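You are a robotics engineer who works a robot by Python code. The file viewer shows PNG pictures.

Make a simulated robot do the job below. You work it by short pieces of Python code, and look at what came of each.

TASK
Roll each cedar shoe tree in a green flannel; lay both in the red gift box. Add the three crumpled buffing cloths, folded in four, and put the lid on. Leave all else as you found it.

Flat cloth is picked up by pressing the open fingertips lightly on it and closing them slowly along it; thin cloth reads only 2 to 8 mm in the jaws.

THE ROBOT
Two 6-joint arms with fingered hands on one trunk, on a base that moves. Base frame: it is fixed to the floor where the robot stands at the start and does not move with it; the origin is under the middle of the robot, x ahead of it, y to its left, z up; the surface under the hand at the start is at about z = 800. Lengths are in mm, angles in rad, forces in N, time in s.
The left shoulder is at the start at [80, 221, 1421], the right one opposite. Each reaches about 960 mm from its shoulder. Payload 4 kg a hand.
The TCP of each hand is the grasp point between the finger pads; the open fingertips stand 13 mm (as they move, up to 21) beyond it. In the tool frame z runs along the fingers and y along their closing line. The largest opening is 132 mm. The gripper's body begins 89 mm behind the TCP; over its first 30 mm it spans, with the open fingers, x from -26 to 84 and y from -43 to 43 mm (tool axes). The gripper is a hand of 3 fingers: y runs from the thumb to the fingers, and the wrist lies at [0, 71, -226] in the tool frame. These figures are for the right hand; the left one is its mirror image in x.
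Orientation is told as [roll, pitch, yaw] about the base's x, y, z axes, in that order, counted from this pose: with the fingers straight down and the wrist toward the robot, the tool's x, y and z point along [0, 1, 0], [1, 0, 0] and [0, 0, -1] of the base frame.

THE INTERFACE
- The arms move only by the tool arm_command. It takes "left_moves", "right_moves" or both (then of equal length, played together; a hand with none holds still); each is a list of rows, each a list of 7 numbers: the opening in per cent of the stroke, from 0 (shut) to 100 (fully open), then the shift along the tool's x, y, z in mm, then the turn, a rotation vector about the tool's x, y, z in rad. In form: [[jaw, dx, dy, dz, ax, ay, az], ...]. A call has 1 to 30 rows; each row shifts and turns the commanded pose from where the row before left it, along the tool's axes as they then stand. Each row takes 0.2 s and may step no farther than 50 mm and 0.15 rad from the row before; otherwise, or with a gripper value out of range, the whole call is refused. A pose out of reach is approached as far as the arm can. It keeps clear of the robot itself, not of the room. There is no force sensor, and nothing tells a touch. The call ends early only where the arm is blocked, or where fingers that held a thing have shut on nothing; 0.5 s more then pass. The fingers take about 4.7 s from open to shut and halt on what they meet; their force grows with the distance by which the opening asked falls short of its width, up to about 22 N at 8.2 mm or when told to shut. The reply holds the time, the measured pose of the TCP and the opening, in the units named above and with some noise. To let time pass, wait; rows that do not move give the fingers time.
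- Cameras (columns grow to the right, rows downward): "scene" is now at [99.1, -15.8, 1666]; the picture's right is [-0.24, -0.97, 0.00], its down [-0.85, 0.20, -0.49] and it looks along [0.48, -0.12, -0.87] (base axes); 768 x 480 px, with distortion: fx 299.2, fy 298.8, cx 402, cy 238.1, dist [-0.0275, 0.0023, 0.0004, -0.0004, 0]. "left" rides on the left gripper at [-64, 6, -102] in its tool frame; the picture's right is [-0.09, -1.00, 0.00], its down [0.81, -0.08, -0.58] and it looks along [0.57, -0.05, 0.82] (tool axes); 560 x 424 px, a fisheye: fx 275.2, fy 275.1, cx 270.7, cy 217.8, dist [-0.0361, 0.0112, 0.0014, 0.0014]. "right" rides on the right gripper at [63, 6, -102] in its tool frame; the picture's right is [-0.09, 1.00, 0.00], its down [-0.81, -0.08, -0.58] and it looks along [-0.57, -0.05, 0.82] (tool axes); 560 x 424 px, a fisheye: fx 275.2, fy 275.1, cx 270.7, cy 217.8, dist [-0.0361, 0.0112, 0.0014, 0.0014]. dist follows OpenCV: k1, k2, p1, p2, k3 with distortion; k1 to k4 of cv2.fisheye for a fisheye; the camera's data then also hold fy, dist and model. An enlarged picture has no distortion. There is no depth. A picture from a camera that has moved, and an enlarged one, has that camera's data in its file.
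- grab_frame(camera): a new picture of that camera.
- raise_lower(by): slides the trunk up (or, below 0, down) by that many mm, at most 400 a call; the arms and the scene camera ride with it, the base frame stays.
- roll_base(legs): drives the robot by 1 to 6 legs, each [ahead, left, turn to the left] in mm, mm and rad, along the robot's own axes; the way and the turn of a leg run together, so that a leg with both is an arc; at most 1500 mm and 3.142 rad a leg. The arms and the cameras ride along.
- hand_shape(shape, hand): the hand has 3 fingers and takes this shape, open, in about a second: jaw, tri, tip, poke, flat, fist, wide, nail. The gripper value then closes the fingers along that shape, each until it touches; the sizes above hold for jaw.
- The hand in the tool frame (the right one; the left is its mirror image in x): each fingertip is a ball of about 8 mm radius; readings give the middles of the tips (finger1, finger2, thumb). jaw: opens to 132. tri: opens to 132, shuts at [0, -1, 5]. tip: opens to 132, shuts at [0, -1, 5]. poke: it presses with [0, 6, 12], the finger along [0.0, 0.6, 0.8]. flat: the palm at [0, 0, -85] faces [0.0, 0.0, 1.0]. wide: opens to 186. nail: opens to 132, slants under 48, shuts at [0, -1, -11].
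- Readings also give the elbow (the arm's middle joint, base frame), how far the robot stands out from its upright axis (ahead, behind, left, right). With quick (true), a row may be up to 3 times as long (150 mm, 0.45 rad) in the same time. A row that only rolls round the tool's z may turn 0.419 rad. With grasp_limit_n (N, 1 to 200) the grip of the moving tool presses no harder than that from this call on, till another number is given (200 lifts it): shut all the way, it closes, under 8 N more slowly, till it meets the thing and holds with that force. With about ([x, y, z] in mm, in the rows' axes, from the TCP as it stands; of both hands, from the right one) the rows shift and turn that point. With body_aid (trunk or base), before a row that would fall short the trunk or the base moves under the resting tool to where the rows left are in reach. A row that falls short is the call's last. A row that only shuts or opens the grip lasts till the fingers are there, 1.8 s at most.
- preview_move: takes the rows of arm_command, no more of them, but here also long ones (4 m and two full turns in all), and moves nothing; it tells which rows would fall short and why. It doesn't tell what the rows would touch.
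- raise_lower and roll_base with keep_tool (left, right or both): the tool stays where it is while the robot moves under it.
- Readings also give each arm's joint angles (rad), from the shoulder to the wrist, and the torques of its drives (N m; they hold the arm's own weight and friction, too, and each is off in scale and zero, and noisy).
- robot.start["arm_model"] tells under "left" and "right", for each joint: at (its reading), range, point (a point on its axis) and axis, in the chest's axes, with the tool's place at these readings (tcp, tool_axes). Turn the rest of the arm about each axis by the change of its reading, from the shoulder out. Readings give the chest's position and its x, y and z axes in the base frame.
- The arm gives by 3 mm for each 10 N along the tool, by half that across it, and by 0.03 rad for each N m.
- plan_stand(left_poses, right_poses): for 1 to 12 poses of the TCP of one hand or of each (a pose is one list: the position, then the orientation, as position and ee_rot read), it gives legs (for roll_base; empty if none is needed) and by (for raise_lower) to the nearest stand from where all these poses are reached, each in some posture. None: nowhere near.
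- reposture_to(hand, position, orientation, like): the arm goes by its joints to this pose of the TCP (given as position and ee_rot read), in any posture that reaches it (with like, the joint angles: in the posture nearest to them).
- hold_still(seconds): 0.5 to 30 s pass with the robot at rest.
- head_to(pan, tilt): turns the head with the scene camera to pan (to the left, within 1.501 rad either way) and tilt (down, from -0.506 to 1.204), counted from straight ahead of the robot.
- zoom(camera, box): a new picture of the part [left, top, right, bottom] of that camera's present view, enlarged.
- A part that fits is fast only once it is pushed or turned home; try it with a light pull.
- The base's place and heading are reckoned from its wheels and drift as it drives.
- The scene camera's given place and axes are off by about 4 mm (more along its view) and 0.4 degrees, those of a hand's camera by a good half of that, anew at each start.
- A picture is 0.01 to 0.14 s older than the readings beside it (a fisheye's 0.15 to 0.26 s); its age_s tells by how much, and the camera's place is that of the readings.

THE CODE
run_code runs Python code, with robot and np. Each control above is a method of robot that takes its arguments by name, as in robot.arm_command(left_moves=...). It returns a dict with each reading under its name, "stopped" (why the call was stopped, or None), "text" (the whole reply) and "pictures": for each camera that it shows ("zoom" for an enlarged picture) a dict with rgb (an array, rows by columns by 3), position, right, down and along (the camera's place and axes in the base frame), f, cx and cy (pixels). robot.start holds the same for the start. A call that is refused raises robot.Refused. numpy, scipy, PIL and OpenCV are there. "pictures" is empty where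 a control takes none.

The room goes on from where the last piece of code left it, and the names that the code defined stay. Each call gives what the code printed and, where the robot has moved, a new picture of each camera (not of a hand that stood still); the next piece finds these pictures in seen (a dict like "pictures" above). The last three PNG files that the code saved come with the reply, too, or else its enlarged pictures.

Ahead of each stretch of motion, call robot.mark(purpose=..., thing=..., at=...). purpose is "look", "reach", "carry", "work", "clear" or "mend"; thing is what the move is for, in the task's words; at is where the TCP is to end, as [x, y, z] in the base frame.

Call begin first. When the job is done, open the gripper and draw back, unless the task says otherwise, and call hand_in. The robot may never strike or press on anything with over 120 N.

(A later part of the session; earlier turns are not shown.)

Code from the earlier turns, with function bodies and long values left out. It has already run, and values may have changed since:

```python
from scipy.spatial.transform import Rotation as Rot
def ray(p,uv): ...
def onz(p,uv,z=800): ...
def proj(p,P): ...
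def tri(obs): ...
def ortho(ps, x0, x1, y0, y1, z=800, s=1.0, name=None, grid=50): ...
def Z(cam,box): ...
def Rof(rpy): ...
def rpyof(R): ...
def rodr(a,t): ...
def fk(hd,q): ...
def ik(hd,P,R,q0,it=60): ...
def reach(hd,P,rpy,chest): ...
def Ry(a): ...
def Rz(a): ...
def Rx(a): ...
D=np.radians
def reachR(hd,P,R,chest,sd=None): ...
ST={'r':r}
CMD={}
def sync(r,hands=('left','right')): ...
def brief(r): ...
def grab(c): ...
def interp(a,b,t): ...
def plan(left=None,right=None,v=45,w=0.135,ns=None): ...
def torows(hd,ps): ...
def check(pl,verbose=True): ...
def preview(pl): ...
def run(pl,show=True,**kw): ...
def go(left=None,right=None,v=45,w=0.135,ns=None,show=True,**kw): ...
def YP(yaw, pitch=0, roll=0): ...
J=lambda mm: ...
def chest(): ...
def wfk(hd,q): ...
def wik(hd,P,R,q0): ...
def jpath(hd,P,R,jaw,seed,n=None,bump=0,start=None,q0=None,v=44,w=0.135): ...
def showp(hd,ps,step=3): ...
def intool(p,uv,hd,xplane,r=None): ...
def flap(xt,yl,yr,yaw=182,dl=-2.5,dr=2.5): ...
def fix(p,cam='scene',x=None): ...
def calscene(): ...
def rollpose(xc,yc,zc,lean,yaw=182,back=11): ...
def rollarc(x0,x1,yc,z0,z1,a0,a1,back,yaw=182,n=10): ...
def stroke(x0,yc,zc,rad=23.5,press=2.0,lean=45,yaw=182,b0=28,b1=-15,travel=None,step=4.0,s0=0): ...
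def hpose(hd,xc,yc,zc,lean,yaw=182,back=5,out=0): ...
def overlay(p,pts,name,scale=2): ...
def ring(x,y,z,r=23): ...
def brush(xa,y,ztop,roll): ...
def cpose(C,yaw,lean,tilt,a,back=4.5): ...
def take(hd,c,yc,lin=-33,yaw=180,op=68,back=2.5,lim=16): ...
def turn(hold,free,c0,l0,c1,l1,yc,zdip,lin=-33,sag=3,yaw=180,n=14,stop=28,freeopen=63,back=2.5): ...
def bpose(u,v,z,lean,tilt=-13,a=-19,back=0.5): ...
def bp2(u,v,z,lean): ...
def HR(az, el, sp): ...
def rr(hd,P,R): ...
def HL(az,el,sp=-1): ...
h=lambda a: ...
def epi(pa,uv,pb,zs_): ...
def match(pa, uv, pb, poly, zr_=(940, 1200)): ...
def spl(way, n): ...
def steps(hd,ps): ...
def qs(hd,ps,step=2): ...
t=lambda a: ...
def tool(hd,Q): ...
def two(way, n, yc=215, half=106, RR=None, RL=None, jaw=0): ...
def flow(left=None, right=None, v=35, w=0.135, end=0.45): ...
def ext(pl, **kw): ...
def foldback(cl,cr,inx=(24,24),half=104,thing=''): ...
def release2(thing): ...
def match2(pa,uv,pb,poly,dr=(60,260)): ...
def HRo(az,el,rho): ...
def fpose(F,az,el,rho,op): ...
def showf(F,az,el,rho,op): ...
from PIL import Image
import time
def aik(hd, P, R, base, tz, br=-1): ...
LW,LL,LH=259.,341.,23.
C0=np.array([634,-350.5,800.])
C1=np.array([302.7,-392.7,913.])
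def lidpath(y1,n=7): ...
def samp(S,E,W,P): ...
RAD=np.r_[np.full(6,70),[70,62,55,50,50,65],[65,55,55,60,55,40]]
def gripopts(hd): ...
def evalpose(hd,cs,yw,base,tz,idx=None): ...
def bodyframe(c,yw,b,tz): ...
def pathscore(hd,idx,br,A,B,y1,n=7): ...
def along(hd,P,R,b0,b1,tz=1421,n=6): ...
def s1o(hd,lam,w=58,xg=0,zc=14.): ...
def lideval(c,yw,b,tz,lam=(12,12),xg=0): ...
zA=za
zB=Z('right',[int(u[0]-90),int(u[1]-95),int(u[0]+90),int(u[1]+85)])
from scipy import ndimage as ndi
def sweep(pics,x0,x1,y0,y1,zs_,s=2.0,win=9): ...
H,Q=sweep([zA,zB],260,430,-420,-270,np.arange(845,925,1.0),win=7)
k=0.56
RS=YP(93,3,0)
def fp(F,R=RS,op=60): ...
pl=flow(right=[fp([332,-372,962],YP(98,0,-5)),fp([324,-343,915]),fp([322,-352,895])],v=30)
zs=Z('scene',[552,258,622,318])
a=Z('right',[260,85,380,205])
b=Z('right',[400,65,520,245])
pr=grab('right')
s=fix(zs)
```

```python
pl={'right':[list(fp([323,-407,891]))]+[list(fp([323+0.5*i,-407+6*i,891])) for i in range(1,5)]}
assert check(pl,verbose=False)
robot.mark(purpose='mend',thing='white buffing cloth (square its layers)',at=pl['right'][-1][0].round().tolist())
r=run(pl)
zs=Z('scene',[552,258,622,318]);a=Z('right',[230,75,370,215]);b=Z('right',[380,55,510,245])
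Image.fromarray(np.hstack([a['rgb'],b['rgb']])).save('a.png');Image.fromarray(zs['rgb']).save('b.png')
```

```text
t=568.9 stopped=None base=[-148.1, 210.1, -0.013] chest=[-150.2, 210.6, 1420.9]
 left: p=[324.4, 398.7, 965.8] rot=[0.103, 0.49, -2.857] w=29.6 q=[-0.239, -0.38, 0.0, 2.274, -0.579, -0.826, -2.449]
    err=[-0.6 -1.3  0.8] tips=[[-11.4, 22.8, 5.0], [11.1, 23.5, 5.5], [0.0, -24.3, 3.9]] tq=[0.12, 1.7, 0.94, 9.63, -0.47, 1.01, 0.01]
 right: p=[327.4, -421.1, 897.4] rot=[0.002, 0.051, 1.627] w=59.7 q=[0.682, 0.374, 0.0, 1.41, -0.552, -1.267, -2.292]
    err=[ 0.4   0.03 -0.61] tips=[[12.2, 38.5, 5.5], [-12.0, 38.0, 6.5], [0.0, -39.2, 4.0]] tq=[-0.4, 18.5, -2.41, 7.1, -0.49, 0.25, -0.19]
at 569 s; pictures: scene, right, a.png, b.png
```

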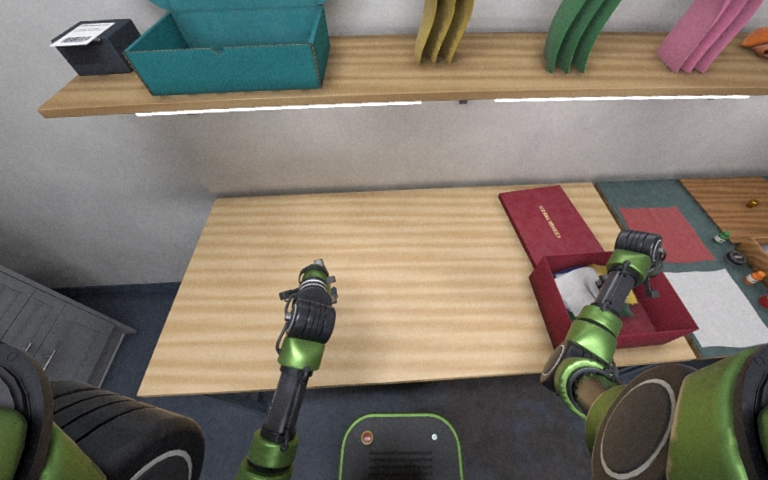

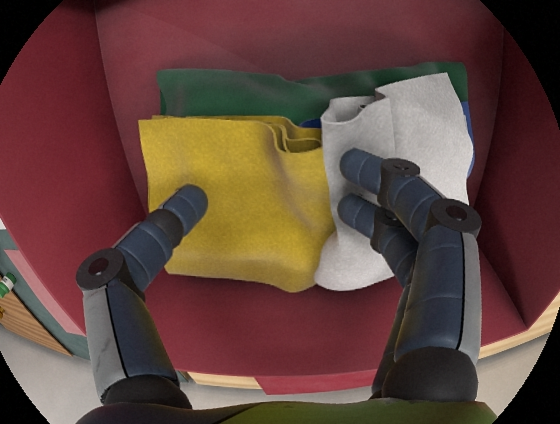

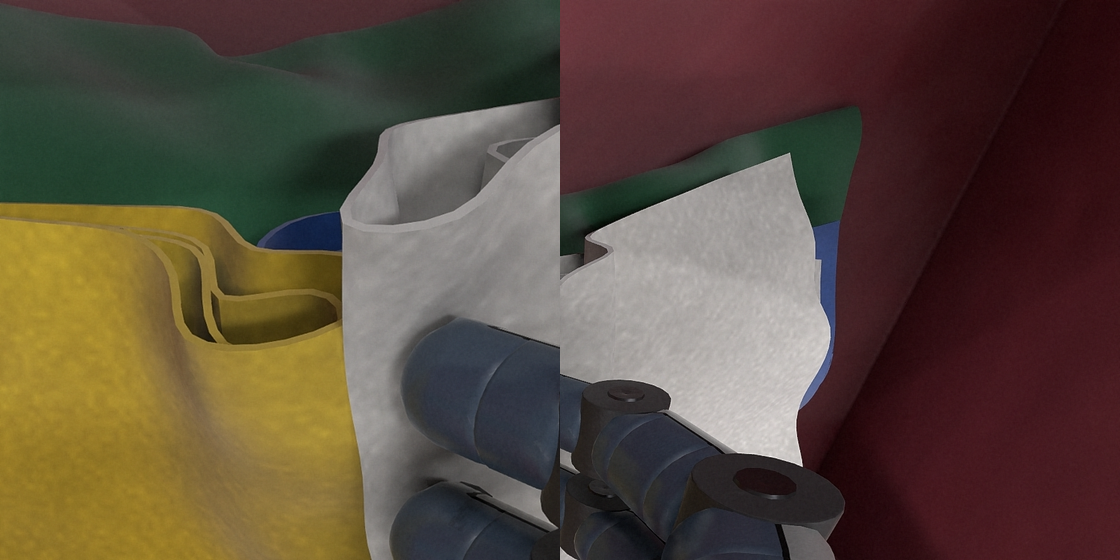

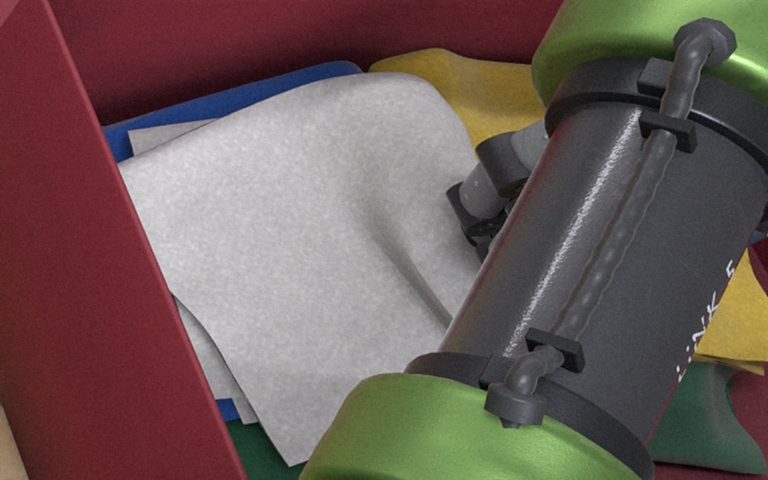

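```python
pl=flow(right=[fp([326,-386,925]),([340,-445,975],YP(100,-2,-7),J(60)),([350,-455,1010],YP(106,-6,-14),J(60))],v=30)
assert check(pl,verbose=False)
robot.mark(purpose='clear',thing='white buffing cloth',at=[350,-455,1010])
r=run(pl)
zs=Z('scene',[552,258,622,318]);zB=Z('right',[250,20,430,190])
Image.fromarray(zB['rgb']).resize((1000,1000),Image.LANCZOS).save('a.png');Image.fromarray(zs['rgb']).save('b.png')
```

```text
t=570.6 stopped=None base=[-148.1, 210.1, -0.013] chest=[-150.2, 210.1, 1420.9]
 left: p=[324.4, 398.6, 965.8] rot=[0.103, 0.49, -2.857] w=29.6 q=[-0.237, -0.38, 0.0, 2.274, -0.579, -0.824, -2.45]
    err=[-0.6 -1.4  0.8] tips=[[-11.4, 22.8, 5.0], [11.1, 23.5, 5.5], [0.0, -24.3, 3.9]] tq=[0.16, 2.07, 0.96, 9.42, -0.49, 1.0, 0.01]
 right: p=[350.2, -455.4, 1009.3] rot=[-0.246, -0.112, 1.852] w=59.7 q=[0.85, 0.538, 0.0, 1.494, -0.063, -1.407, -2.62]
    err=[ 0.2 -0.4 -0.7] tips=[[12.2, 38.5, 5.5], [-12.0, 38.0, 6.5], [0.0, -39.2, 4.0]] tq=[-0.01, 21.22, -2.04, 6.08, -0.02, 0.35, -0.1]
at 571 s; pictures: scene, right, a.png, b.png
```

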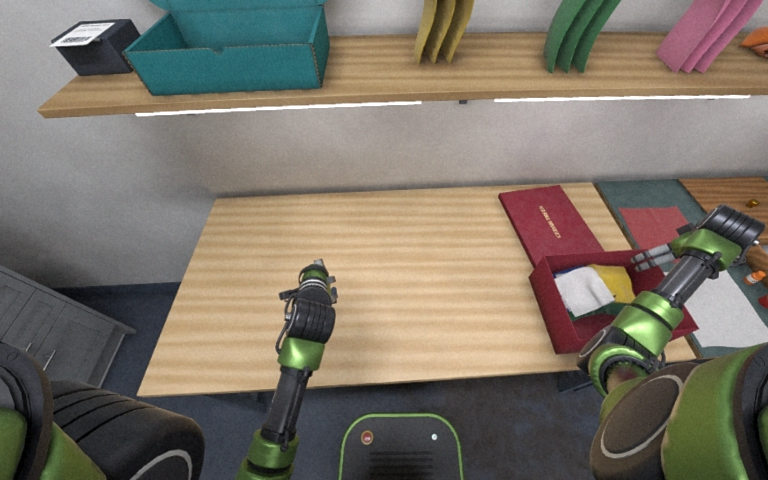

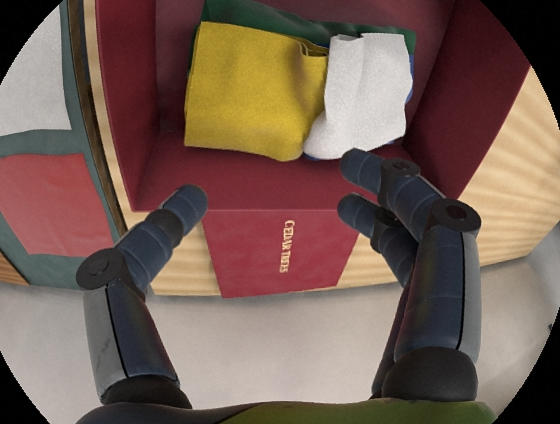

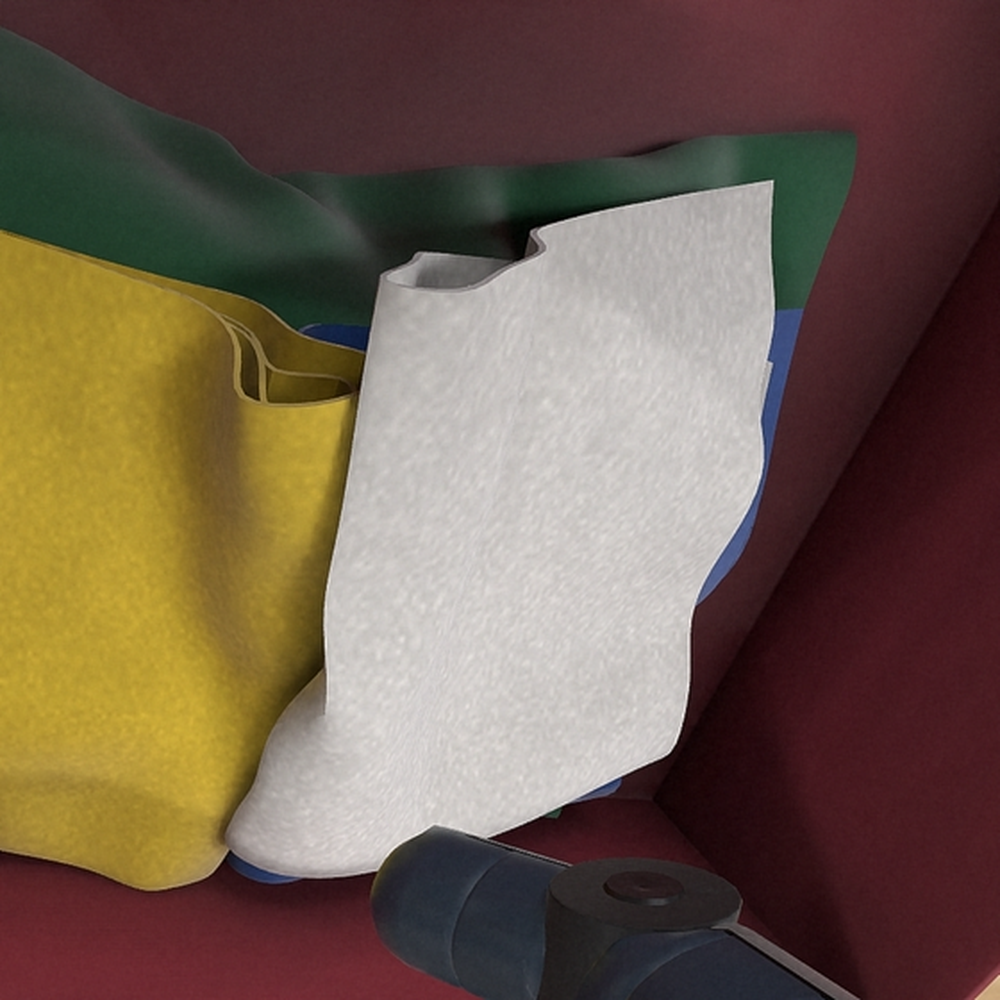

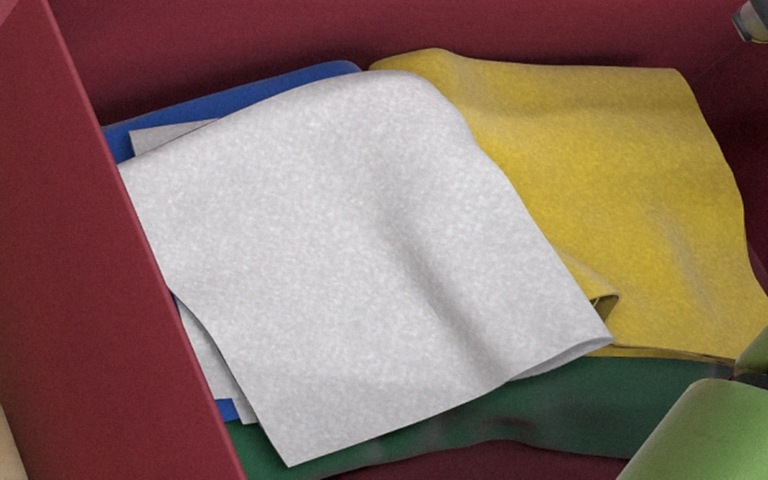

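```python
s=fix(zs);k=0.56
c1=tri([(s,(289,466)),(zB,(773*k,180*k))]);c4=tri([(s,(216,399)),(zB,(773*k,362*k))]);rg=tri([(s,(612,341)),(zB,(381*k,274*k))])
print(c1,c4,rg,np.linalg.norm(c1[0]-c4[0]),np.linalg.norm(c1[0]-rg[0]))
print('far left top',[onz(s,(119,166),z).round() for z in (850,860,870)],[onz(zB,(672*k,752*k),z).round() for z in (850,860,870)])
print('far left low',[onz(s,(130,129),z).round() for z in (840,850,860)],'far tip',[onz(zB,(226*k,838*k),z).round() for z in (875,)])
```

```text
(array([ 265.7 , -308.87,  836.17]), [0.5, 0.5]) (array([ 292.04, -289.29,  838.62]), [1.4, 1.4]) (array([ 288.07, -405.85,  893.25]), [0.1, 0.1]) 32.907647022170394 114.73265915037268
far left top [array([ 383., -277.,  850.]), array([ 378., -272.,  860.]), array([ 373., -266.,  870.])] [array([ 379., -263.,  850.]), array([ 375., -272.,  860.]), array([ 370., -281.,  870.])]
far left low [array([ 405., -293.,  840.]), array([ 399., -287.,  850.]), array([ 394., -281.,  860.])] far tip [array([ 404., -394.,  875.])]
at 571 s; pictures: none, as the robot has not moved
```

```python
pr=grab('right');u=proj(pr,np.array([[350,-315,868.]]))[0];print(u)
zB2=Z('right',[int(u[0]-45),int(u[1]-55),int(u[0]+45),int(u[1]+55)])
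zs2=Z('scene',[556,264,600,300]);s2=fix(zs2)
def hp(p,sg):
    g=p['rgb'].astype(np.float32).mean(2);return ndi.gaussian_filter(g,sg)-ndi.gaussian_filter(g,sg*4)
def patchz(pa,ga,pb,gb,x,y,z0,z1,r=13):
    a,b=np.meshgrid(np.arange(-r,r+.1,0.8),np.arange(-r,r+.1,0.8));a=a.ravel();b=b.ravel();best=(-1,)
    for sx in (-0.3,-0.15,0,0.15,0.3):
      for sy in (-0.6,-0.45,-0.3,-0.15,0,0.15):
        for z in np.arange(z0,z1,0.8):
          for dx in (-1.2,0,1.2):
            P=np.stack([x+a,y+b,z+sx*a+sy*b],1)
            ua=proj(pa,P);ub=proj(pb,P+[dx,0,0])
            A=ndi.map_coordinates(ga,[ua[:,1],ua[:,0]],order=1);B=ndi.map_coordinates(gb,[ub[:,1],ub[:,0]],order=1)
            c=np.corrcoef(A,B)[0,1]
            if c>best[0]: best=(round(c,2),round(z,1),sx,sy,dx)
    return best
ga,gb=hp(s2,2),hp(zB2,2)
t0=time.time()
for x,y in [(355,-305),(335,-310),(365,-325),(340,-335)]: print(x,y,patchz(s2,ga,zB2,gb,x,y,850,890),round(time.time()-t0))
```

```text
[386.39 112.59]
355 -305 (np.float64(0.31), np.float64(854.8), 0.3, -0.15, 1.2) 1
335 -310 (np.float64(0.55), np.float64(854.8), -0.15, -0.3, 1.2) 2
365 -325 (np.float64(0.43), np.float64(861.2), 0.3, -0.15, 1.2) 3
340 -335 (np.float64(0.49), np.float64(860.4), 0, -0.3, 1.2) 3
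at 571 s; pictures: 731_zoom.png, 732_zoom.png
```

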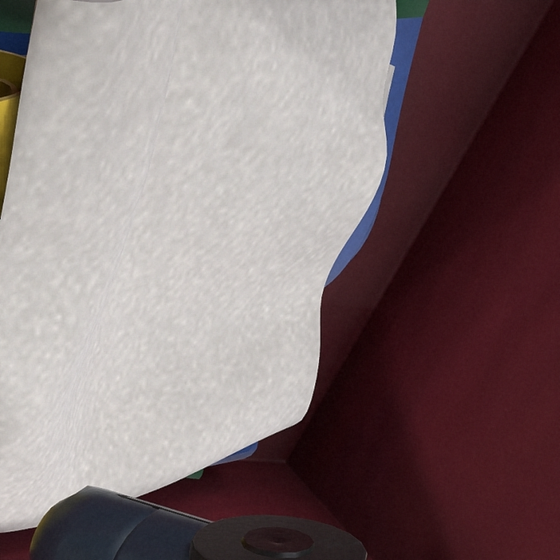

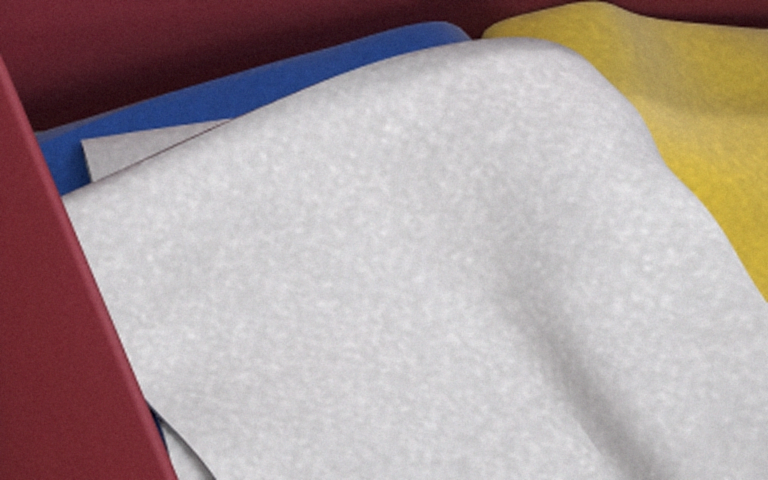

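```python
RN=YP(93,-4,0)
pl=flow(right=[([352,-385,965],YP(99,-5,-6),J(32)),([356,-322,915],RN,J(8)),([357,-313,878],RN,0)],v=18)
assert check(pl)
robot.mark(purpose='mend',thing='white buffing cloth (square its layers)',at=[357,-313,870])
r=run(pl)
zc1=Z('right',[190,90,410,310]); zs=Z('scene',[552,258,622,318])
```

```text
right 13 rows; least margin 0.41 (0, 6) max dq 0.05 end q [ 0.51  0.32  0.    1.46 -0.52 -1.42 -2.16] highest joint near shelf 0
t=573.8 stopped=None base=[-148.1, 210.1, -0.013] chest=[-150.1, 211.0, 1420.9]
 left: p=[324.3, 399.0, 965.8] rot=[0.103, 0.49, -2.857] w=29.6 q=[-0.239, -0.38, 0.0, 2.274, -0.579, -0.826, -2.449]
    err=[-0.7 -1.   0.8] tips=[[-11.4, 22.8, 5.0], [11.1, 23.5, 5.5], [0.0, -24.3, 3.9]] tq=[0.09, 2.12, 0.97, 9.36, -0.45, 1.02, 0.01]
 right: p=[356.9, -312.3, 878.3] rot=[-0.004, -0.075, 1.628] w=0.0 q=[0.518, 0.311, 0.0, 1.471, -0.513, -1.421, -2.171]
    err=[-0.1  0.7  0.3] tips=[[11.4, 4.0, 3.7], [-11.3, 4.5, 4.3], [0.4, -2.6, 3.0]] tq=[0.25, 17.11, -2.19, 7.1, -0.37, 0.32, -0.09]
at 574 s; pictures: scene, right, 734_zoom.png, 735_zoom.png
```

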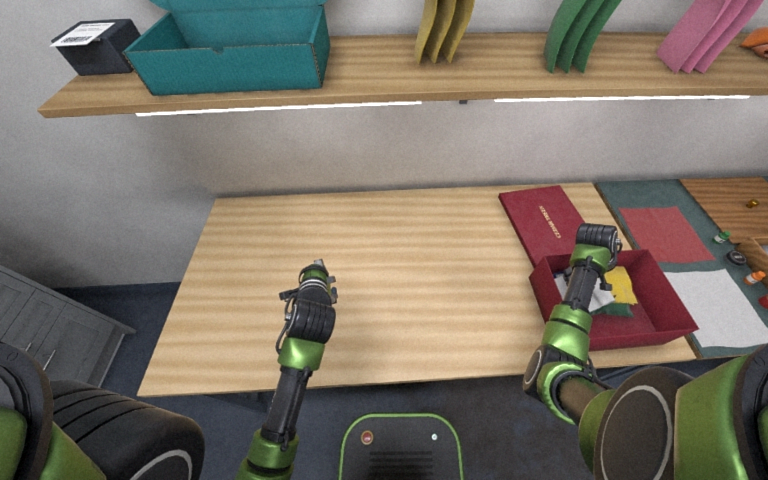

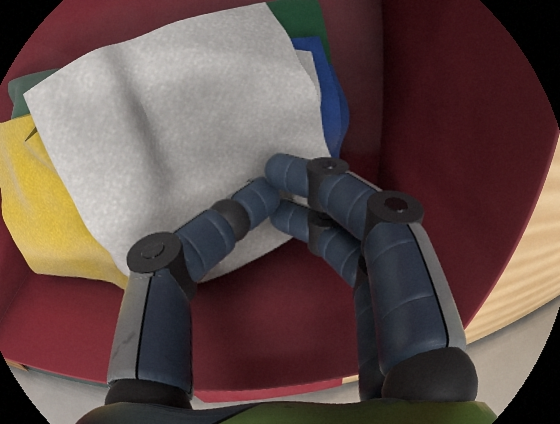

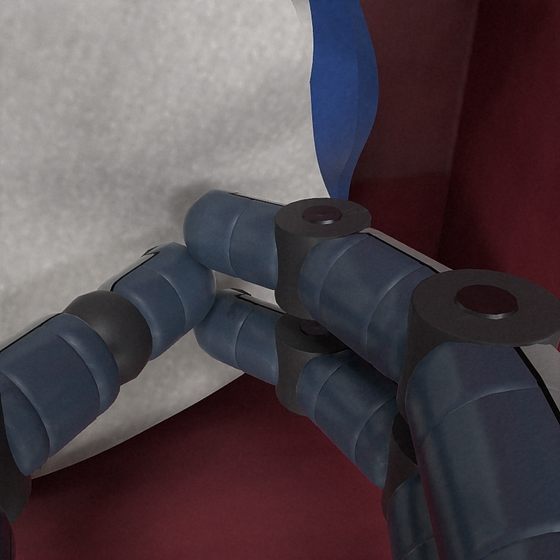

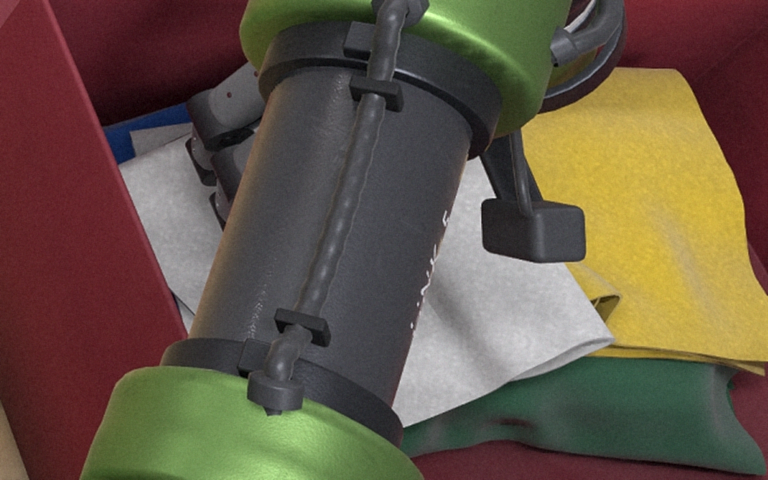

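```python
pl={'right':[[np.array([357,-313,870.]),RN,0],[np.array([359,-313,867.]),RN,0],[np.array([364,-313,867.]),RN,0],[np.array([370,-313,867.]),RN,0]]}
r=run(pl)
zc1=Z('right',[190,0,410,220]); zs=Z('scene',[552,258,622,318])
```

```text
t=575.1 stopped=None base=[-148.1, 210.1, -0.013] chest=[-149.8, 210.9, 1420.9]
 left: p=[324.6, 398.9, 965.7] rot=[0.103, 0.49, -2.857] w=29.6 q=[-0.239, -0.38, 0.0, 2.274, -0.581, -0.826, -2.449]
    err=[-0.4 -1.1  0.7] tips=[[-11.4, 22.8, 5.0], [11.1, 23.5, 5.5], [0.0, -24.3, 3.9]] tq=[0.18, 1.47, 0.98, 9.7, -0.48, 1.0, 0.02]
 right: p=[370.0, -312.2, 866.5] rot=[-0.004, -0.075, 1.628] w=0.0 q=[0.504, 0.339, 0.0, 1.395, -0.522, -1.386, -2.136]
    err=[ 0.   0.8 -0.5] tips=[[11.6, 2.5, 4.3], [-12.3, 2.8, 4.7], [0.2, -1.5, 1.9]] tq=[-0.27, 18.19, -2.27, 6.64, -0.44, 0.3, -0.13]
at 575 s; pictures: scene, right, 738_zoom.png, 739_zoom.png
```

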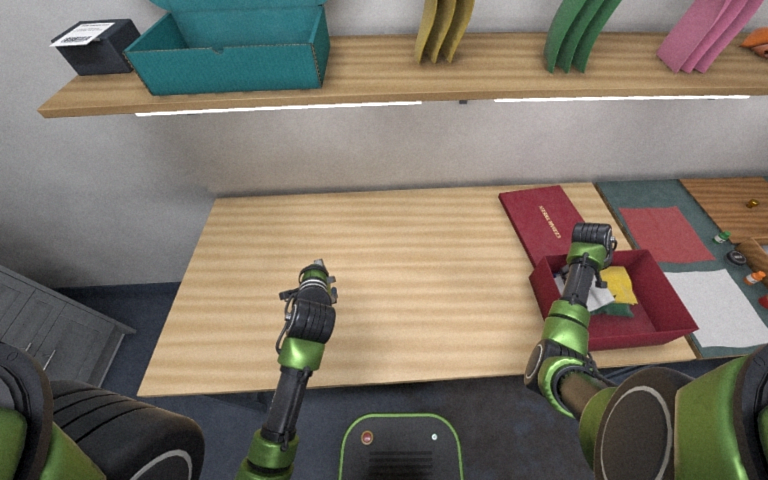

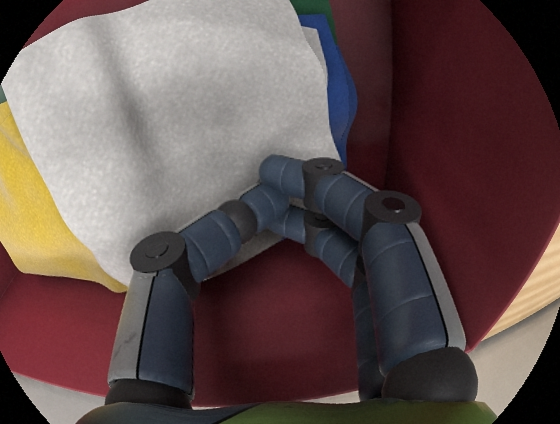

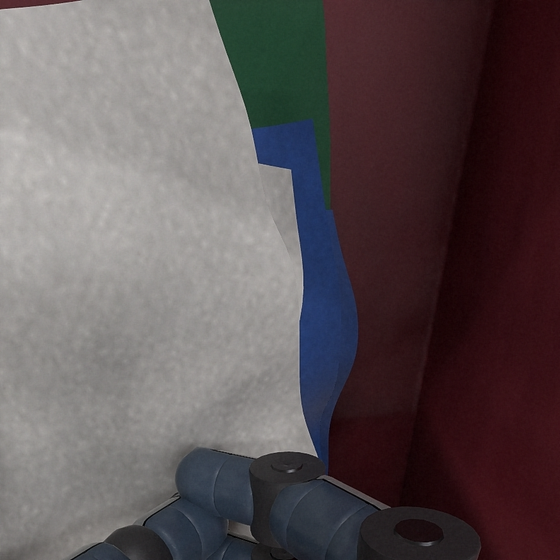

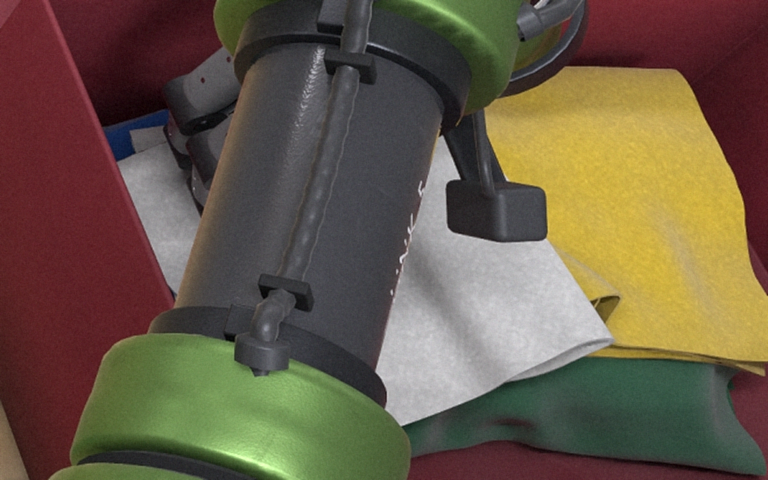

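```python
pl={'right':[[np.array([370,-313,862.5]),RN,0],[np.array([375,-313,861.5]),RN,0],[np.array([381,-313,861.]),RN,0]]}
r=run(pl)
zc1=Z('right',[190,0,410,220]); zs=Z('scene',[552,258,622,318])
```

```text
t=578.2 stopped=None base=[-148.1, 210.1, -0.013] chest=[-149.9, 210.9, 1420.9]
 left: p=[324.5, 398.9, 965.8] rot=[0.103, 0.49, -2.857] w=29.6 q=[-0.239, -0.38, 0.0, 2.274, -0.581, -0.826, -2.449]
    err=[-0.5 -1.1  0.8] tips=[[-11.4, 22.8, 5.0], [11.1, 23.5, 5.5], [0.0, -24.3, 3.9]] tq=[0.03, 1.41, 1.07, 9.77, -0.49, 1.0, 0.02]
 right: p=[380.9, -312.0, 861.1] rot=[-0.004, -0.075, 1.628] w=0.0 q=[0.494, 0.365, 0.0, 1.34, -0.527, -1.367, -2.112]
    err=[-0.1  1.   0.1] tips=[[11.6, 2.5, 4.3], [-12.3, 2.8, 4.7], [0.2, -1.5, 1.9]] tq=[-0.75, 18.55, -2.4, 6.43, -0.45, 0.21, -0.15]
at 578 s; pictures: scene, right, 742_zoom.png, 743_zoom.png
```

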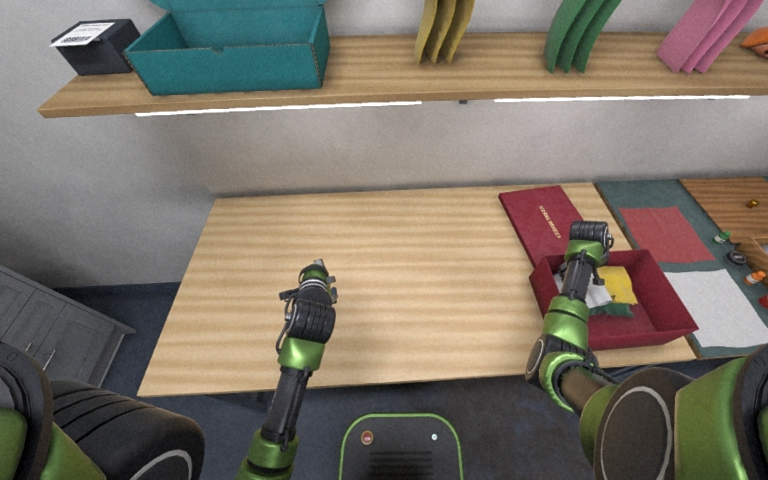

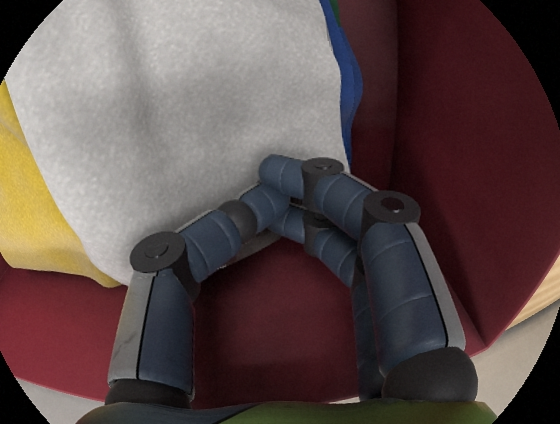

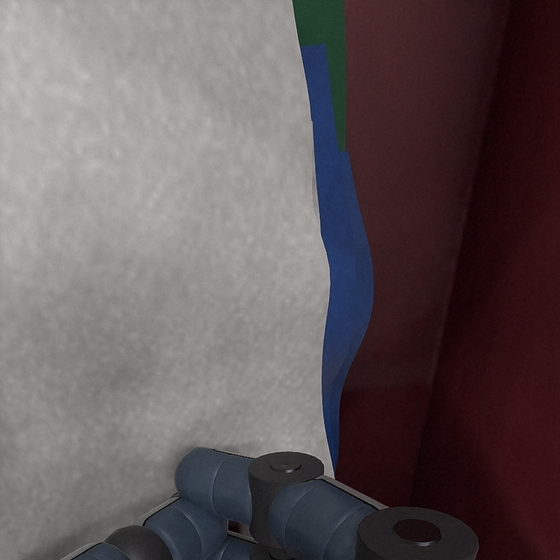

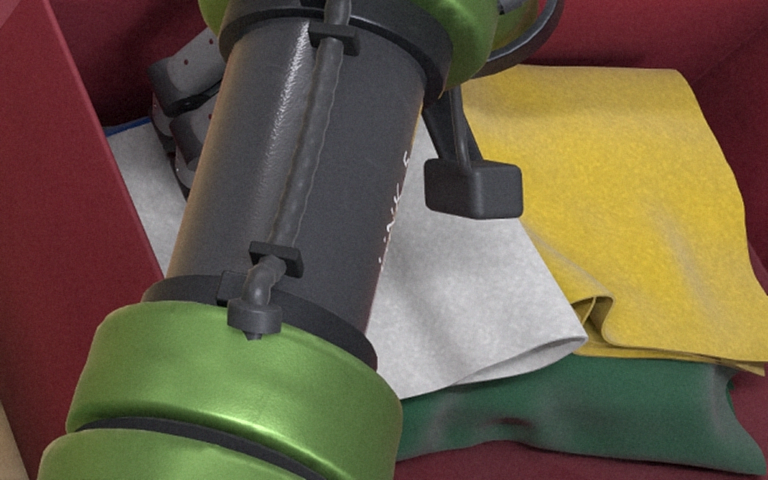

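```python
pl=flow(right=[([379,-315,885],RN,0),([366,-370,960],YP(98,-5,-5),J(20)),([350,-455,1010],YP(106,-6,-14),J(50))],v=30)
assert check(pl,verbose=False)
robot.mark(purpose='clear',thing='white buffing cloth',at=[350,-455,1010])
r=run(pl)
zs=Z('scene',[552,258,642,322]);zB=Z('right',[170,0,430,200])
Image.fromarray(zB['rgb']).resize((1000,1000),Image.LANCZOS).save('a.png');Image.fromarray(zs['rgb']).resize((1152,720),Image.LANCZOS).save('b.png')
```

```text
t=580.5 stopped=None base=[-148.1, 210.1, -0.013] chest=[-150.3, 210.0, 1420.9]
 left: p=[324.3, 398.4, 965.9] rot=[0.103, 0.49, -2.857] w=29.6 q=[-0.237, -0.38, 0.0, 2.274, -0.579, -0.824, -2.45]
    err=[-0.7 -1.6  0.9] tips=[[-11.4, 22.8, 5.0], [11.1, 23.5, 5.5], [0.0, -24.3, 3.9]] tq=[0.41, 2.09, 0.87, 9.27, -0.44, 1.03, -0.02]
 right: p=[349.6, -456.0, 1009.3] rot=[-0.244, -0.107, 1.854] w=48.4 q=[0.852, 0.534, 0.0, 1.497, -0.065, -1.401, -2.623]
    err=[-0.4 -1.  -0.7] tips=[[12.7, 32.7, 5.8], [-12.3, 31.5, 6.8], [-0.4, -33.8, 4.2]] tq=[-0.63, 21.36, -2.31, 6.44, 0.03, 0.52, -0.14]
at 580 s; pictures: scene, right, a.png, b.png
```

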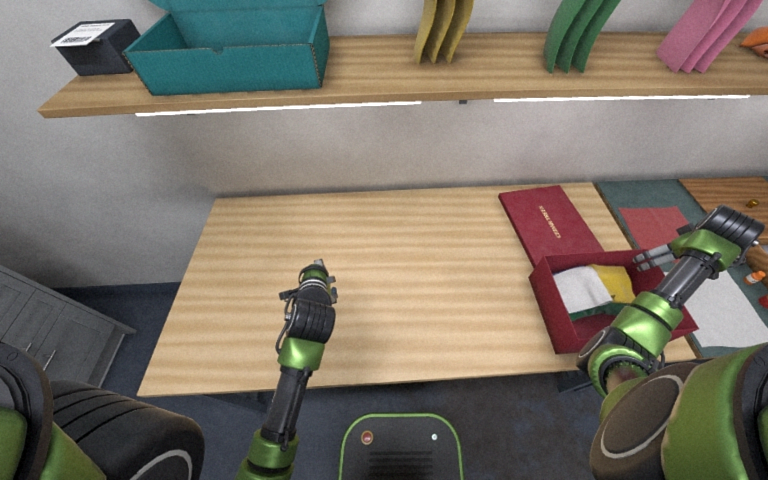

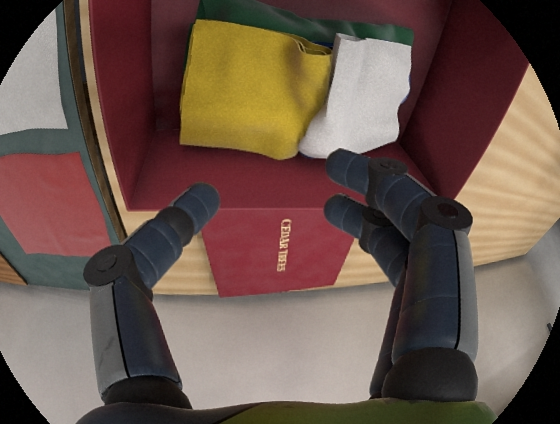

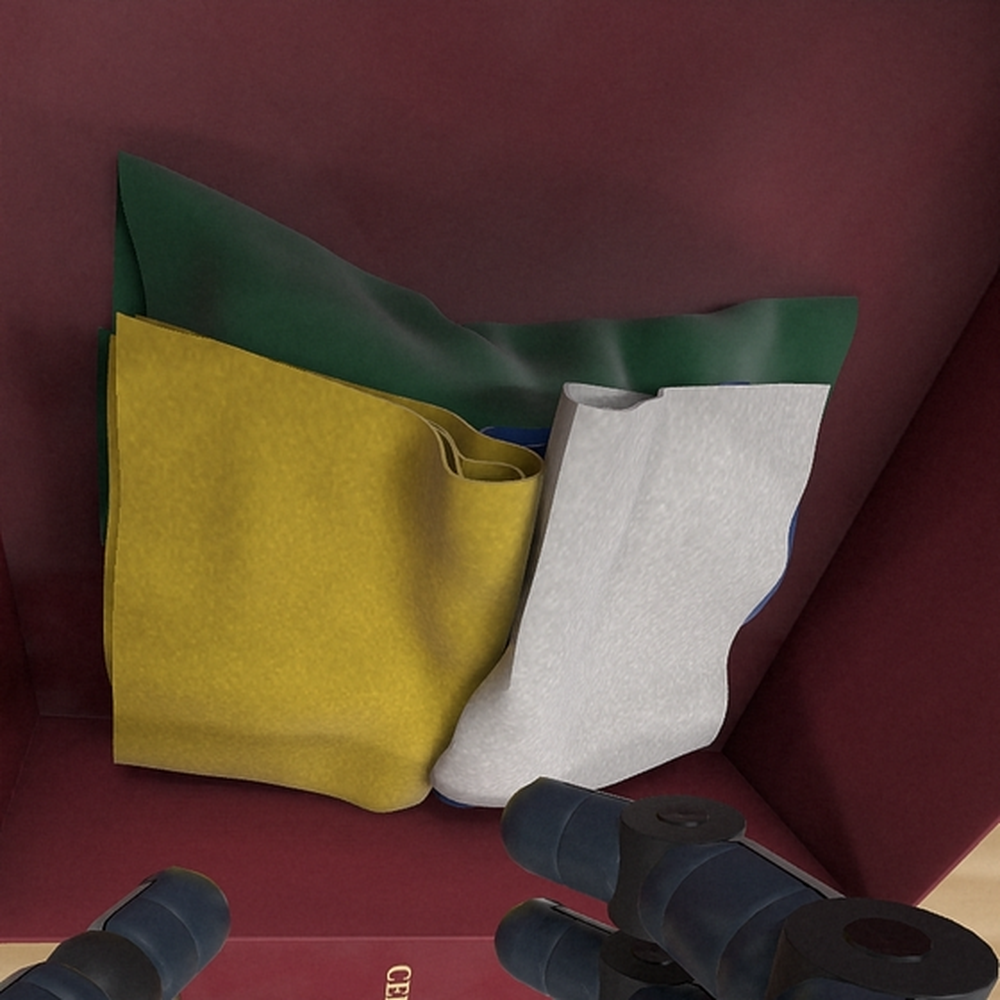

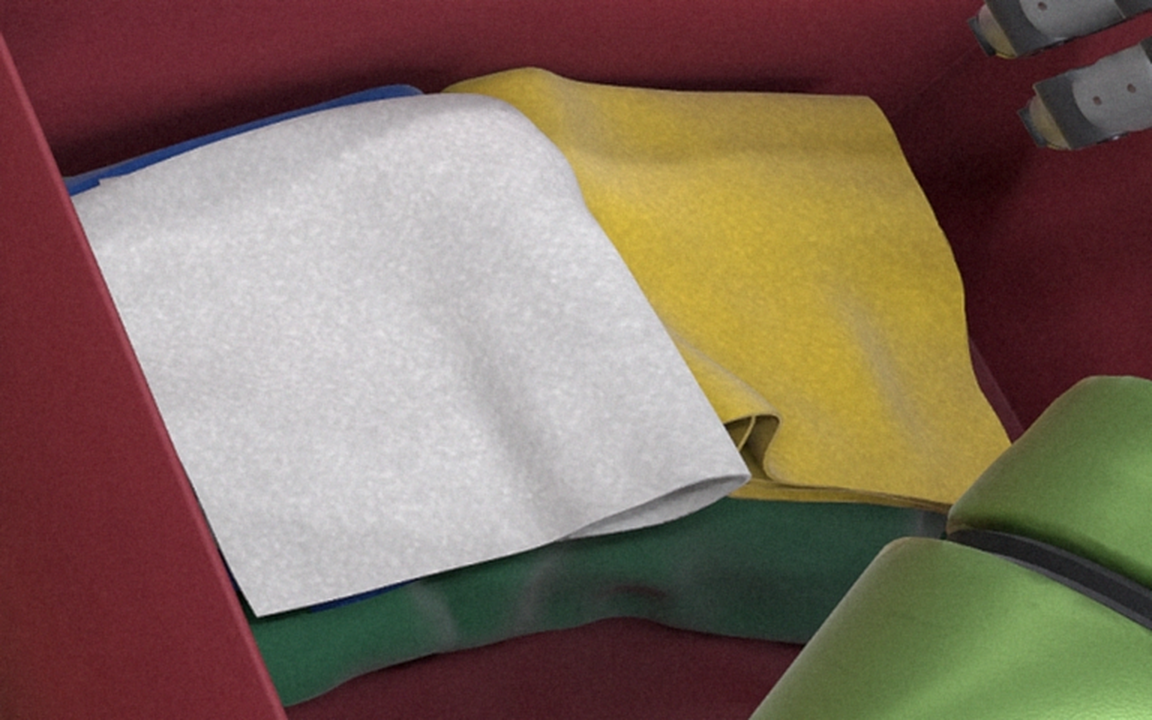

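```python
def legclear(b):
    o=[]
    for p in [(178,-560),(178,-610),(180,-700),(180,-750)]:
        d=Rz(D(-b[2]))@np.array([p[0]-b[0],p[1]-b[1],0]);q=np.abs(d[:2])-np.array([250-110,255-110])
        o.append(np.linalg.norm(np.maximum(q,0))+min(max(q),0)-110)
    return min(o)
for lam in ((10,10),(12,12),(18,10),(18,18)):
  for xg in (0,-30):
    RB=[]
    for bx in (-150,-180,-210,-240):
      for by in range(-700,-440,40):
        for psi in (20,25,30,35,40,45):
          lc=legclear((bx,by,psi))
          if lc<45: continue
          for tz in (1450,1490,1530,1570):
            m,cl,o=lideval(C1,93.3,(bx,by,psi),tz,lam,xg)
            if m<0.15: continue
            m2,cl2,_=lideval(C1+[0,0,45],93.3,(bx,by,psi),tz,lam,xg)
            RB.append((round(float(min(m,m2,min(cl,cl2)/250)),2),(bx,by,psi),tz,round(float(m),2),round(float(m2),2),round(min(cl,cl2)),round(lc)))
    RB.sort(key=lambda a:-(a[0]-0.003*a[1][2]+0.0002*a[1][1]));print(lam,xg,RB[:3])
```

```text
(10, 10) 0 [(0.3, (-180, -700, 40), 1490, 0.3, 0.35, 83, 51), (0.31, (-180, -700, 45), 1490, 0.46, 0.37, 78, 49), (0.27, (-180, -660, 35), 1490, 0.34, 0.27, 69, 52)]
(10, 10) -30 [(0.28, (-180, -700, 35), 1490, 0.28, 0.28, 73, 53), (0.27, (-180, -700, 40), 1490, 0.4, 0.3, 68, 51), (0.23, (-180, -660, 35), 1530, 0.27, 0.3, 58, 52)]
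(12, 12) 0 [(0.33, (-180, -700, 45), 1490, 0.4, 0.4, 83, 49), (0.28, (-180, -660, 35), 1490, 0.28, 0.29, 74, 52), (0.31, (-180, -700, 45), 1450, 0.41, 0.31, 83, 49)]
(12, 12) -30 [(0.29, (-180, -700, 40), 1490, 0.38, 0.33, 73, 51), (0.28, (-180, -700, 45), 1530, 0.32, 0.44, 71, 49), (0.22, (-180, -660, 30), 1490, 0.24, 0.22, 64, 57)]
(18, 10) 0 [(0.38, (-180, -700, 40), 1450, 0.48, 0.38, 98, 51), (0.34, (-180, -660, 35), 1490, 0.34, 0.38, 85, 52), (0.37, (-180, -700, 45), 1450, 0.5, 0.4, 94, 49)]
(18, 10) -30 [(0.34, (-180, -700, 40), 1490, 0.45, 0.42, 84, 51), (0.3, (-180, -660, 30), 1490, 0.31, 0.31, 74, 57), (0.33, (-180, -700, 40), 1450, 0.43, 0.33, 84, 51)]
(18, 18) 0 [(0.38, (-180, -700, 45), 1450, 0.38, 0.4, 102, 49), (0.33, (-180, -660, 45), 1490, 0.38, 0.42, 84, 53), (0.31, (-180, -660, 40), 1450, 0.41, 0.31, 89, 51)]
(18, 18) -30 [(0.35, (-180, -700, 45), 1450, 0.45, 0.35, 87, 49), (0.33, (-180, -700, 40), 1450, 0.36, 0.33, 93, 51), (0.3, (-180, -660, 40), 1490, 0.35, 0.34, 75, 51)]
at 580 s; pictures: none, as the robot has not moved
```

```python
from scipy.optimize import differential_evolution
def s2t(lam,kap,dy,op=70,xg=0,zc=13.):
    R=Rx(D(lam))@Ry(D(-kap))@YP(90+dy)
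    return np.array([xg,-(LW/2+8),zc])-R@np.array([0,-(op+17)/2,4.]),R
def evalall(v,verbose=False):
    ax,ay,ap,az_,bx,by,bp,bz,lL,lR,kap,dy=v
    G={'left':s1o('left',lL),'right':s2t(lR,kap,dy)}
    A=((ax,ay,ap),az_);B=((bx,by,bp),bz)
    a,ya=bodyframe(C0,9.3,*A);b,yb=bodyframe(C1+[0,0,55],93.3,*B);b2,_=bodyframe(C1,93.3,*B)
    f=np.linspace(0,1,7);cs=np.r_[[a+[0,0,60]],a+(b-a)*f[:,None],[b2]];yw=np.r_[ya,ya+(yb-ya)*f,yb]
    Rl=Rot.from_rotvec(np.outer(D(yw),[0,0,1])).as_matrix();pts=[];M=[]
    for hd in G:
        P=cs+Rl@G[hd][0];q,mg,S,E,W=aik(hd,P,Rl@G[hd][1],(0,0,0),np.zeros(len(P)))
        m=min(mg.min(),np.abs(q[:,5]).min()-0.1)
        if np.abs(np.diff(q,axis=0)).max()>1.2: m=min(m,0)-0.3
        M.append(m);pts.append(samp(S,E,W,P))
        if verbose: print(hd,q.round(2),'elbow',E[[1,-1]].round(),'wrist',W[[1,-1]].round())
    cl=(np.linalg.norm(pts[0][:,:,None]-pts[1][:,None],axis=3)-RAD[:,None]-RAD[None]).min()
    lc=min(legclear((ax,ay,ap)),legclear((bx,by,bp)))
    mv=np.hypot(ax-bx,ay-by)+4*abs(ap-bp)
    if verbose: print('margins',np.round(M,2),'clear',round(cl),'leg',round(lc),'move',round(mv))
    return -(min(min(M),cl/250,lc/200,0.3)-mv/4000-abs(az_-bz)/10000-(abs(kap)+abs(dy))/3000)
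bd=[(-160,-60),(-330,-120),(-10,20),(1280,1421),(-260,-130),(-700,-350),(-10,35),(1421,1580),(10,20),(15,30),(0,25),(-30,30)]
t0=time.time();o=differential_evolution(evalall,bd,seed=1,maxiter=120,popsize=12,tol=1e-4,polish=False);print(o.x.round(),o.fun,time.time()-t0);evalall(o.x,True)
```

```text
[ -62. -223.    3. 1421. -139. -620.    3. 1537.   18.   18.   21.    4.] -0.17905226083038858 15.094712495803833
left [[-0.32  0.46 -0.    1.18  0.   -0.86 -2.7 ]
 [-0.32  0.49 -0.    0.96  0.01 -0.66 -2.7 ]
 [-0.31  0.19 -0.    1.43 -0.22 -0.85 -2.38]
 [-0.32 -0.04 -0.    1.72 -0.41 -1.   -2.11]
 [-0.36 -0.22 -0.    1.92 -0.57 -1.15 -1.84]
 [-0.41 -0.37 -0.    2.06 -0.69 -1.32 -1.58]
 [-0.47 -0.48 -0.    2.16 -0.77 -1.51 -1.35]
 [-0.52 -0.56 -0.    2.23 -0.79 -1.71 -1.13]
 [-0.52 -0.55 -0.    2.07 -0.78 -1.6  -1.02]] elbow [[ 276.  155. -313.]
 [ -64.  301. -340.]] wrist [[ 595.   51. -391.]
 [ 232.  133. -394.]]
right [[ 0.09  0.44 -0.    1.28 -0.34 -1.32 -1.62]
 [ 0.09  0.45 -0.    1.09 -0.36 -1.15 -1.56]
 [ 0.    0.4  -0.    1.19 -0.29 -1.14 -1.74]
 [-0.1   0.38  0.    1.25 -0.21 -1.14 -1.9 ]
 [-0.22  0.38  0.    1.26 -0.15 -1.14 -2.04]
 [-0.35  0.41  0.    1.24 -0.09 -1.14 -2.17]
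 [-0.48  0.48  0.    1.16 -0.03 -1.12 -2.29]
 [-0.62  0.58  0.    1.02  0.03 -1.08 -2.41]
 [-0.62  0.62  0.    0.8   0.04 -0.89 -2.42]] elbow [[ 273. -238. -321.]
 [ 279.  -76. -283.]] wrist [[ 612. -267. -370.]
 [ 549.  116. -373.]]
margins [0.3 0.3] clear 77 leg 62 move 405
at 580 s; pictures: none, as the robot has not moved
```

```python
for ax in (-62,-72,-85):
    v=[ax,-215,3,1421,-140,-620,3,1535,17,20,21,3];print(ax,evalall(v,ax==-72))
    print(along('right',CMD['right'][0],CMD['right'][1],(-148,210,-0.8),(ax,-215,3)))
```

```text
-62 -0.14463398347903136
([(0.39, 6), (0.45, 6), (0.4, 5), (0.33, 5), (0.2, 3), (0.12, 3)], array([ 0.02, -0.18, -0.  ,  2.44, -0.55, -1.84, -1.98]), array([  -2., -432., 1045.]), array([ 284., -424., 1236.]))
left [[-0.34  0.51 -0.    1.11 -0.02 -0.84 -2.68]
 [-0.34  0.54 -0.    0.87 -0.03 -0.64 -2.67]
 [-0.33  0.22 -0.    1.38 -0.24 -0.86 -2.36]
 [-0.34 -0.   -0.    1.69 -0.42 -1.02 -2.1 ]
 [-0.37 -0.19 -0.    1.9  -0.57 -1.17 -1.85]
 [-0.42 -0.34 -0.    2.05 -0.69 -1.34 -1.6 ]
 [-0.47 -0.46 -0.    2.16 -0.76 -1.53 -1.37]
 [-0.5  -0.55 -0.    2.24 -0.79 -1.72 -1.17]
 [-0.5  -0.54 -0.    2.07 -0.78 -1.61 -1.06]] elbow [[ 291.  146. -301.]
 [ -62.  297. -342.]] wrist [[ 604.   36. -390.]
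 [ 237.  133. -391.]]
right [[ 0.12  0.47 -0.    1.23 -0.3  -1.3  -1.63]
 [ 0.12  0.49 -0.    1.03 -0.32 -1.13 -1.57]
 [ 0.03  0.43 -0.    1.14 -0.25 -1.14 -1.76]
 [-0.08  0.4   0.    1.21 -0.18 -1.15 -1.92]
 [-0.2   0.41  0.    1.23 -0.12 -1.16 -2.05]
 [-0.33  0.44  0.    1.21 -0.06 -1.16 -2.18]
 [-0.47  0.5   0.    1.14 -0.01 -1.14 -2.29]
 [-0.61  0.6   0.    0.99  0.05 -1.1  -2.4 ]
 [-0.61  0.64  0.    0.76  0.05 -0.91 -2.42]] elbow [[ 284. -245. -313.]
 [ 286.  -74. -276.]] wrist [[ 622. -284. -369.]
 [ 557.  116. -370.]]
margins [0.29 0.27] clear 76 leg 63 move 411
-72 -0.1450774226921414
([(0.39, 6), (0.45, 6), (0.4, 5), (0.33, 5), (0.22, 3), (0.15, 3)], array([ 0.02, -0.15, -0.  ,  2.42, -0.55, -1.84, -1.99]), array([  -2., -432., 1045.]), array([ 284., -424., 1236.]))
-85 -0.14556528771465663
([(0.39, 6), (0.46, 6), (0.41, 5), (0.34, 5), (0.25, 3), (0.16, 5)], array([ 0.03, -0.12, -0.  ,  2.38, -0.55, -1.85, -1.99]), array([  -2., -432., 1044.]), array([ 284., -424., 1236.]))
at 580 s; pictures: none, as the robot has not moved
```

```python
print(evalall([-80,-205,-0.7,1421,-140,-620,-0.7,1535,17,20,21,3],True))
b=ST['r']['robot x, y, heading'];d=Rz(-b[2])@np.array([-80-b[0],-205-b[1],0]);print(d)
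robot.mark(purpose='reach',thing='lid of the red gift box',at=[350,-455,1010])
r=robot.roll_base(legs=[[float(d[0]),float(d[1]),0]],keep_tool='right');ST['r']=r;sync(r,['left','right']);brief(r)
zl1=Z('scene',[370,150,570,300]);zb1=Z('scene',[370,250,570,385])
```

```text
left [[-0.28  0.49 -0.    1.14 -0.04 -0.85 -2.66]
 [-0.28  0.52 -0.    0.9  -0.04 -0.65 -2.65]
 [-0.28  0.21 -0.    1.41 -0.25 -0.87 -2.35]
 [-0.29 -0.03 -0.    1.71 -0.43 -1.03 -2.09]
 [-0.32 -0.22 -0.    1.93 -0.58 -1.18 -1.83]
 [-0.36 -0.37 -0.    2.08 -0.7  -1.34 -1.59]
 [-0.42 -0.5  -0.    2.18 -0.76 -1.53 -1.35]
 [-0.45 -0.59 -0.    2.26 -0.78 -1.71 -1.14]
 [-0.45 -0.58 -0.    2.09 -0.77 -1.6  -1.03]] elbow [[ 289.  159. -305.]
 [ -78.  296. -335.]] wrist [[ 609.   66. -390.]
 [ 228.  148. -391.]]
right [[ 0.06  0.54 -0.    1.11 -0.3  -1.26 -1.62]
 [ 0.06  0.57 -0.    0.89 -0.33 -1.07 -1.56]
 [-0.03  0.5   0.    1.03 -0.25 -1.1  -1.75]
 [-0.13  0.47  0.    1.11 -0.18 -1.11 -1.92]
 [-0.25  0.46  0.    1.15 -0.11 -1.12 -2.06]
 [-0.39  0.49  0.    1.13 -0.06 -1.12 -2.18]
 [-0.53  0.55  0.    1.05 -0.   -1.11 -2.3 ]
 [-0.67  0.66  0.    0.9   0.05 -1.06 -2.41]
 [-0.67  0.72  0.    0.61  0.06 -0.84 -2.43]] elbow [[ 312. -234. -294.]
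 [ 294.  -49. -255.]] wrist [[ 647. -253. -369.]
 [ 549.  152. -370.]]
margins [0.3  0.15] clear 77 leg 67 move 419
-0.020802710524568738
[  73.49 -414.18    0.  ]
t=589.2 stopped=None base=[-83.7, -200.5, -0.019] chest=[-85.3, -201.6, 1420.9]
 left: p=[391.3, -17.0, 965.9] rot=[0.103, 0.49, -2.862] w=29.6 q=[-0.239, -0.38, 0.0, 2.272, -0.579, -0.826, -2.45]
    err=[0. 0. 0.] tips=[[-11.4, 22.8, 5.0], [11.1, 23.5, 5.5], [0.0, -24.3, 3.9]] tq=[0.42, 2.29, 0.91, 9.16, -0.4, 1.02, -0.02]
 right: p=[344.4, -456.2, 1009.8] rot=[-0.248, -0.11, 1.845] w=48.8 q=[-0.007, -0.096, 0.0, 2.367, -0.524, -1.836, -2.007]
    err=[0. 0. 0.] tips=[[12.7, 32.7, 5.8], [-12.3, 31.5, 6.8], [-0.4, -33.8, 4.2]] tq=[-0.41, 8.78, -1.88, 5.97, -0.23, 0.43, -0.14]
at 589 s; pictures: scene, right, left, 750_zoom.png, 751_zoom.png
```

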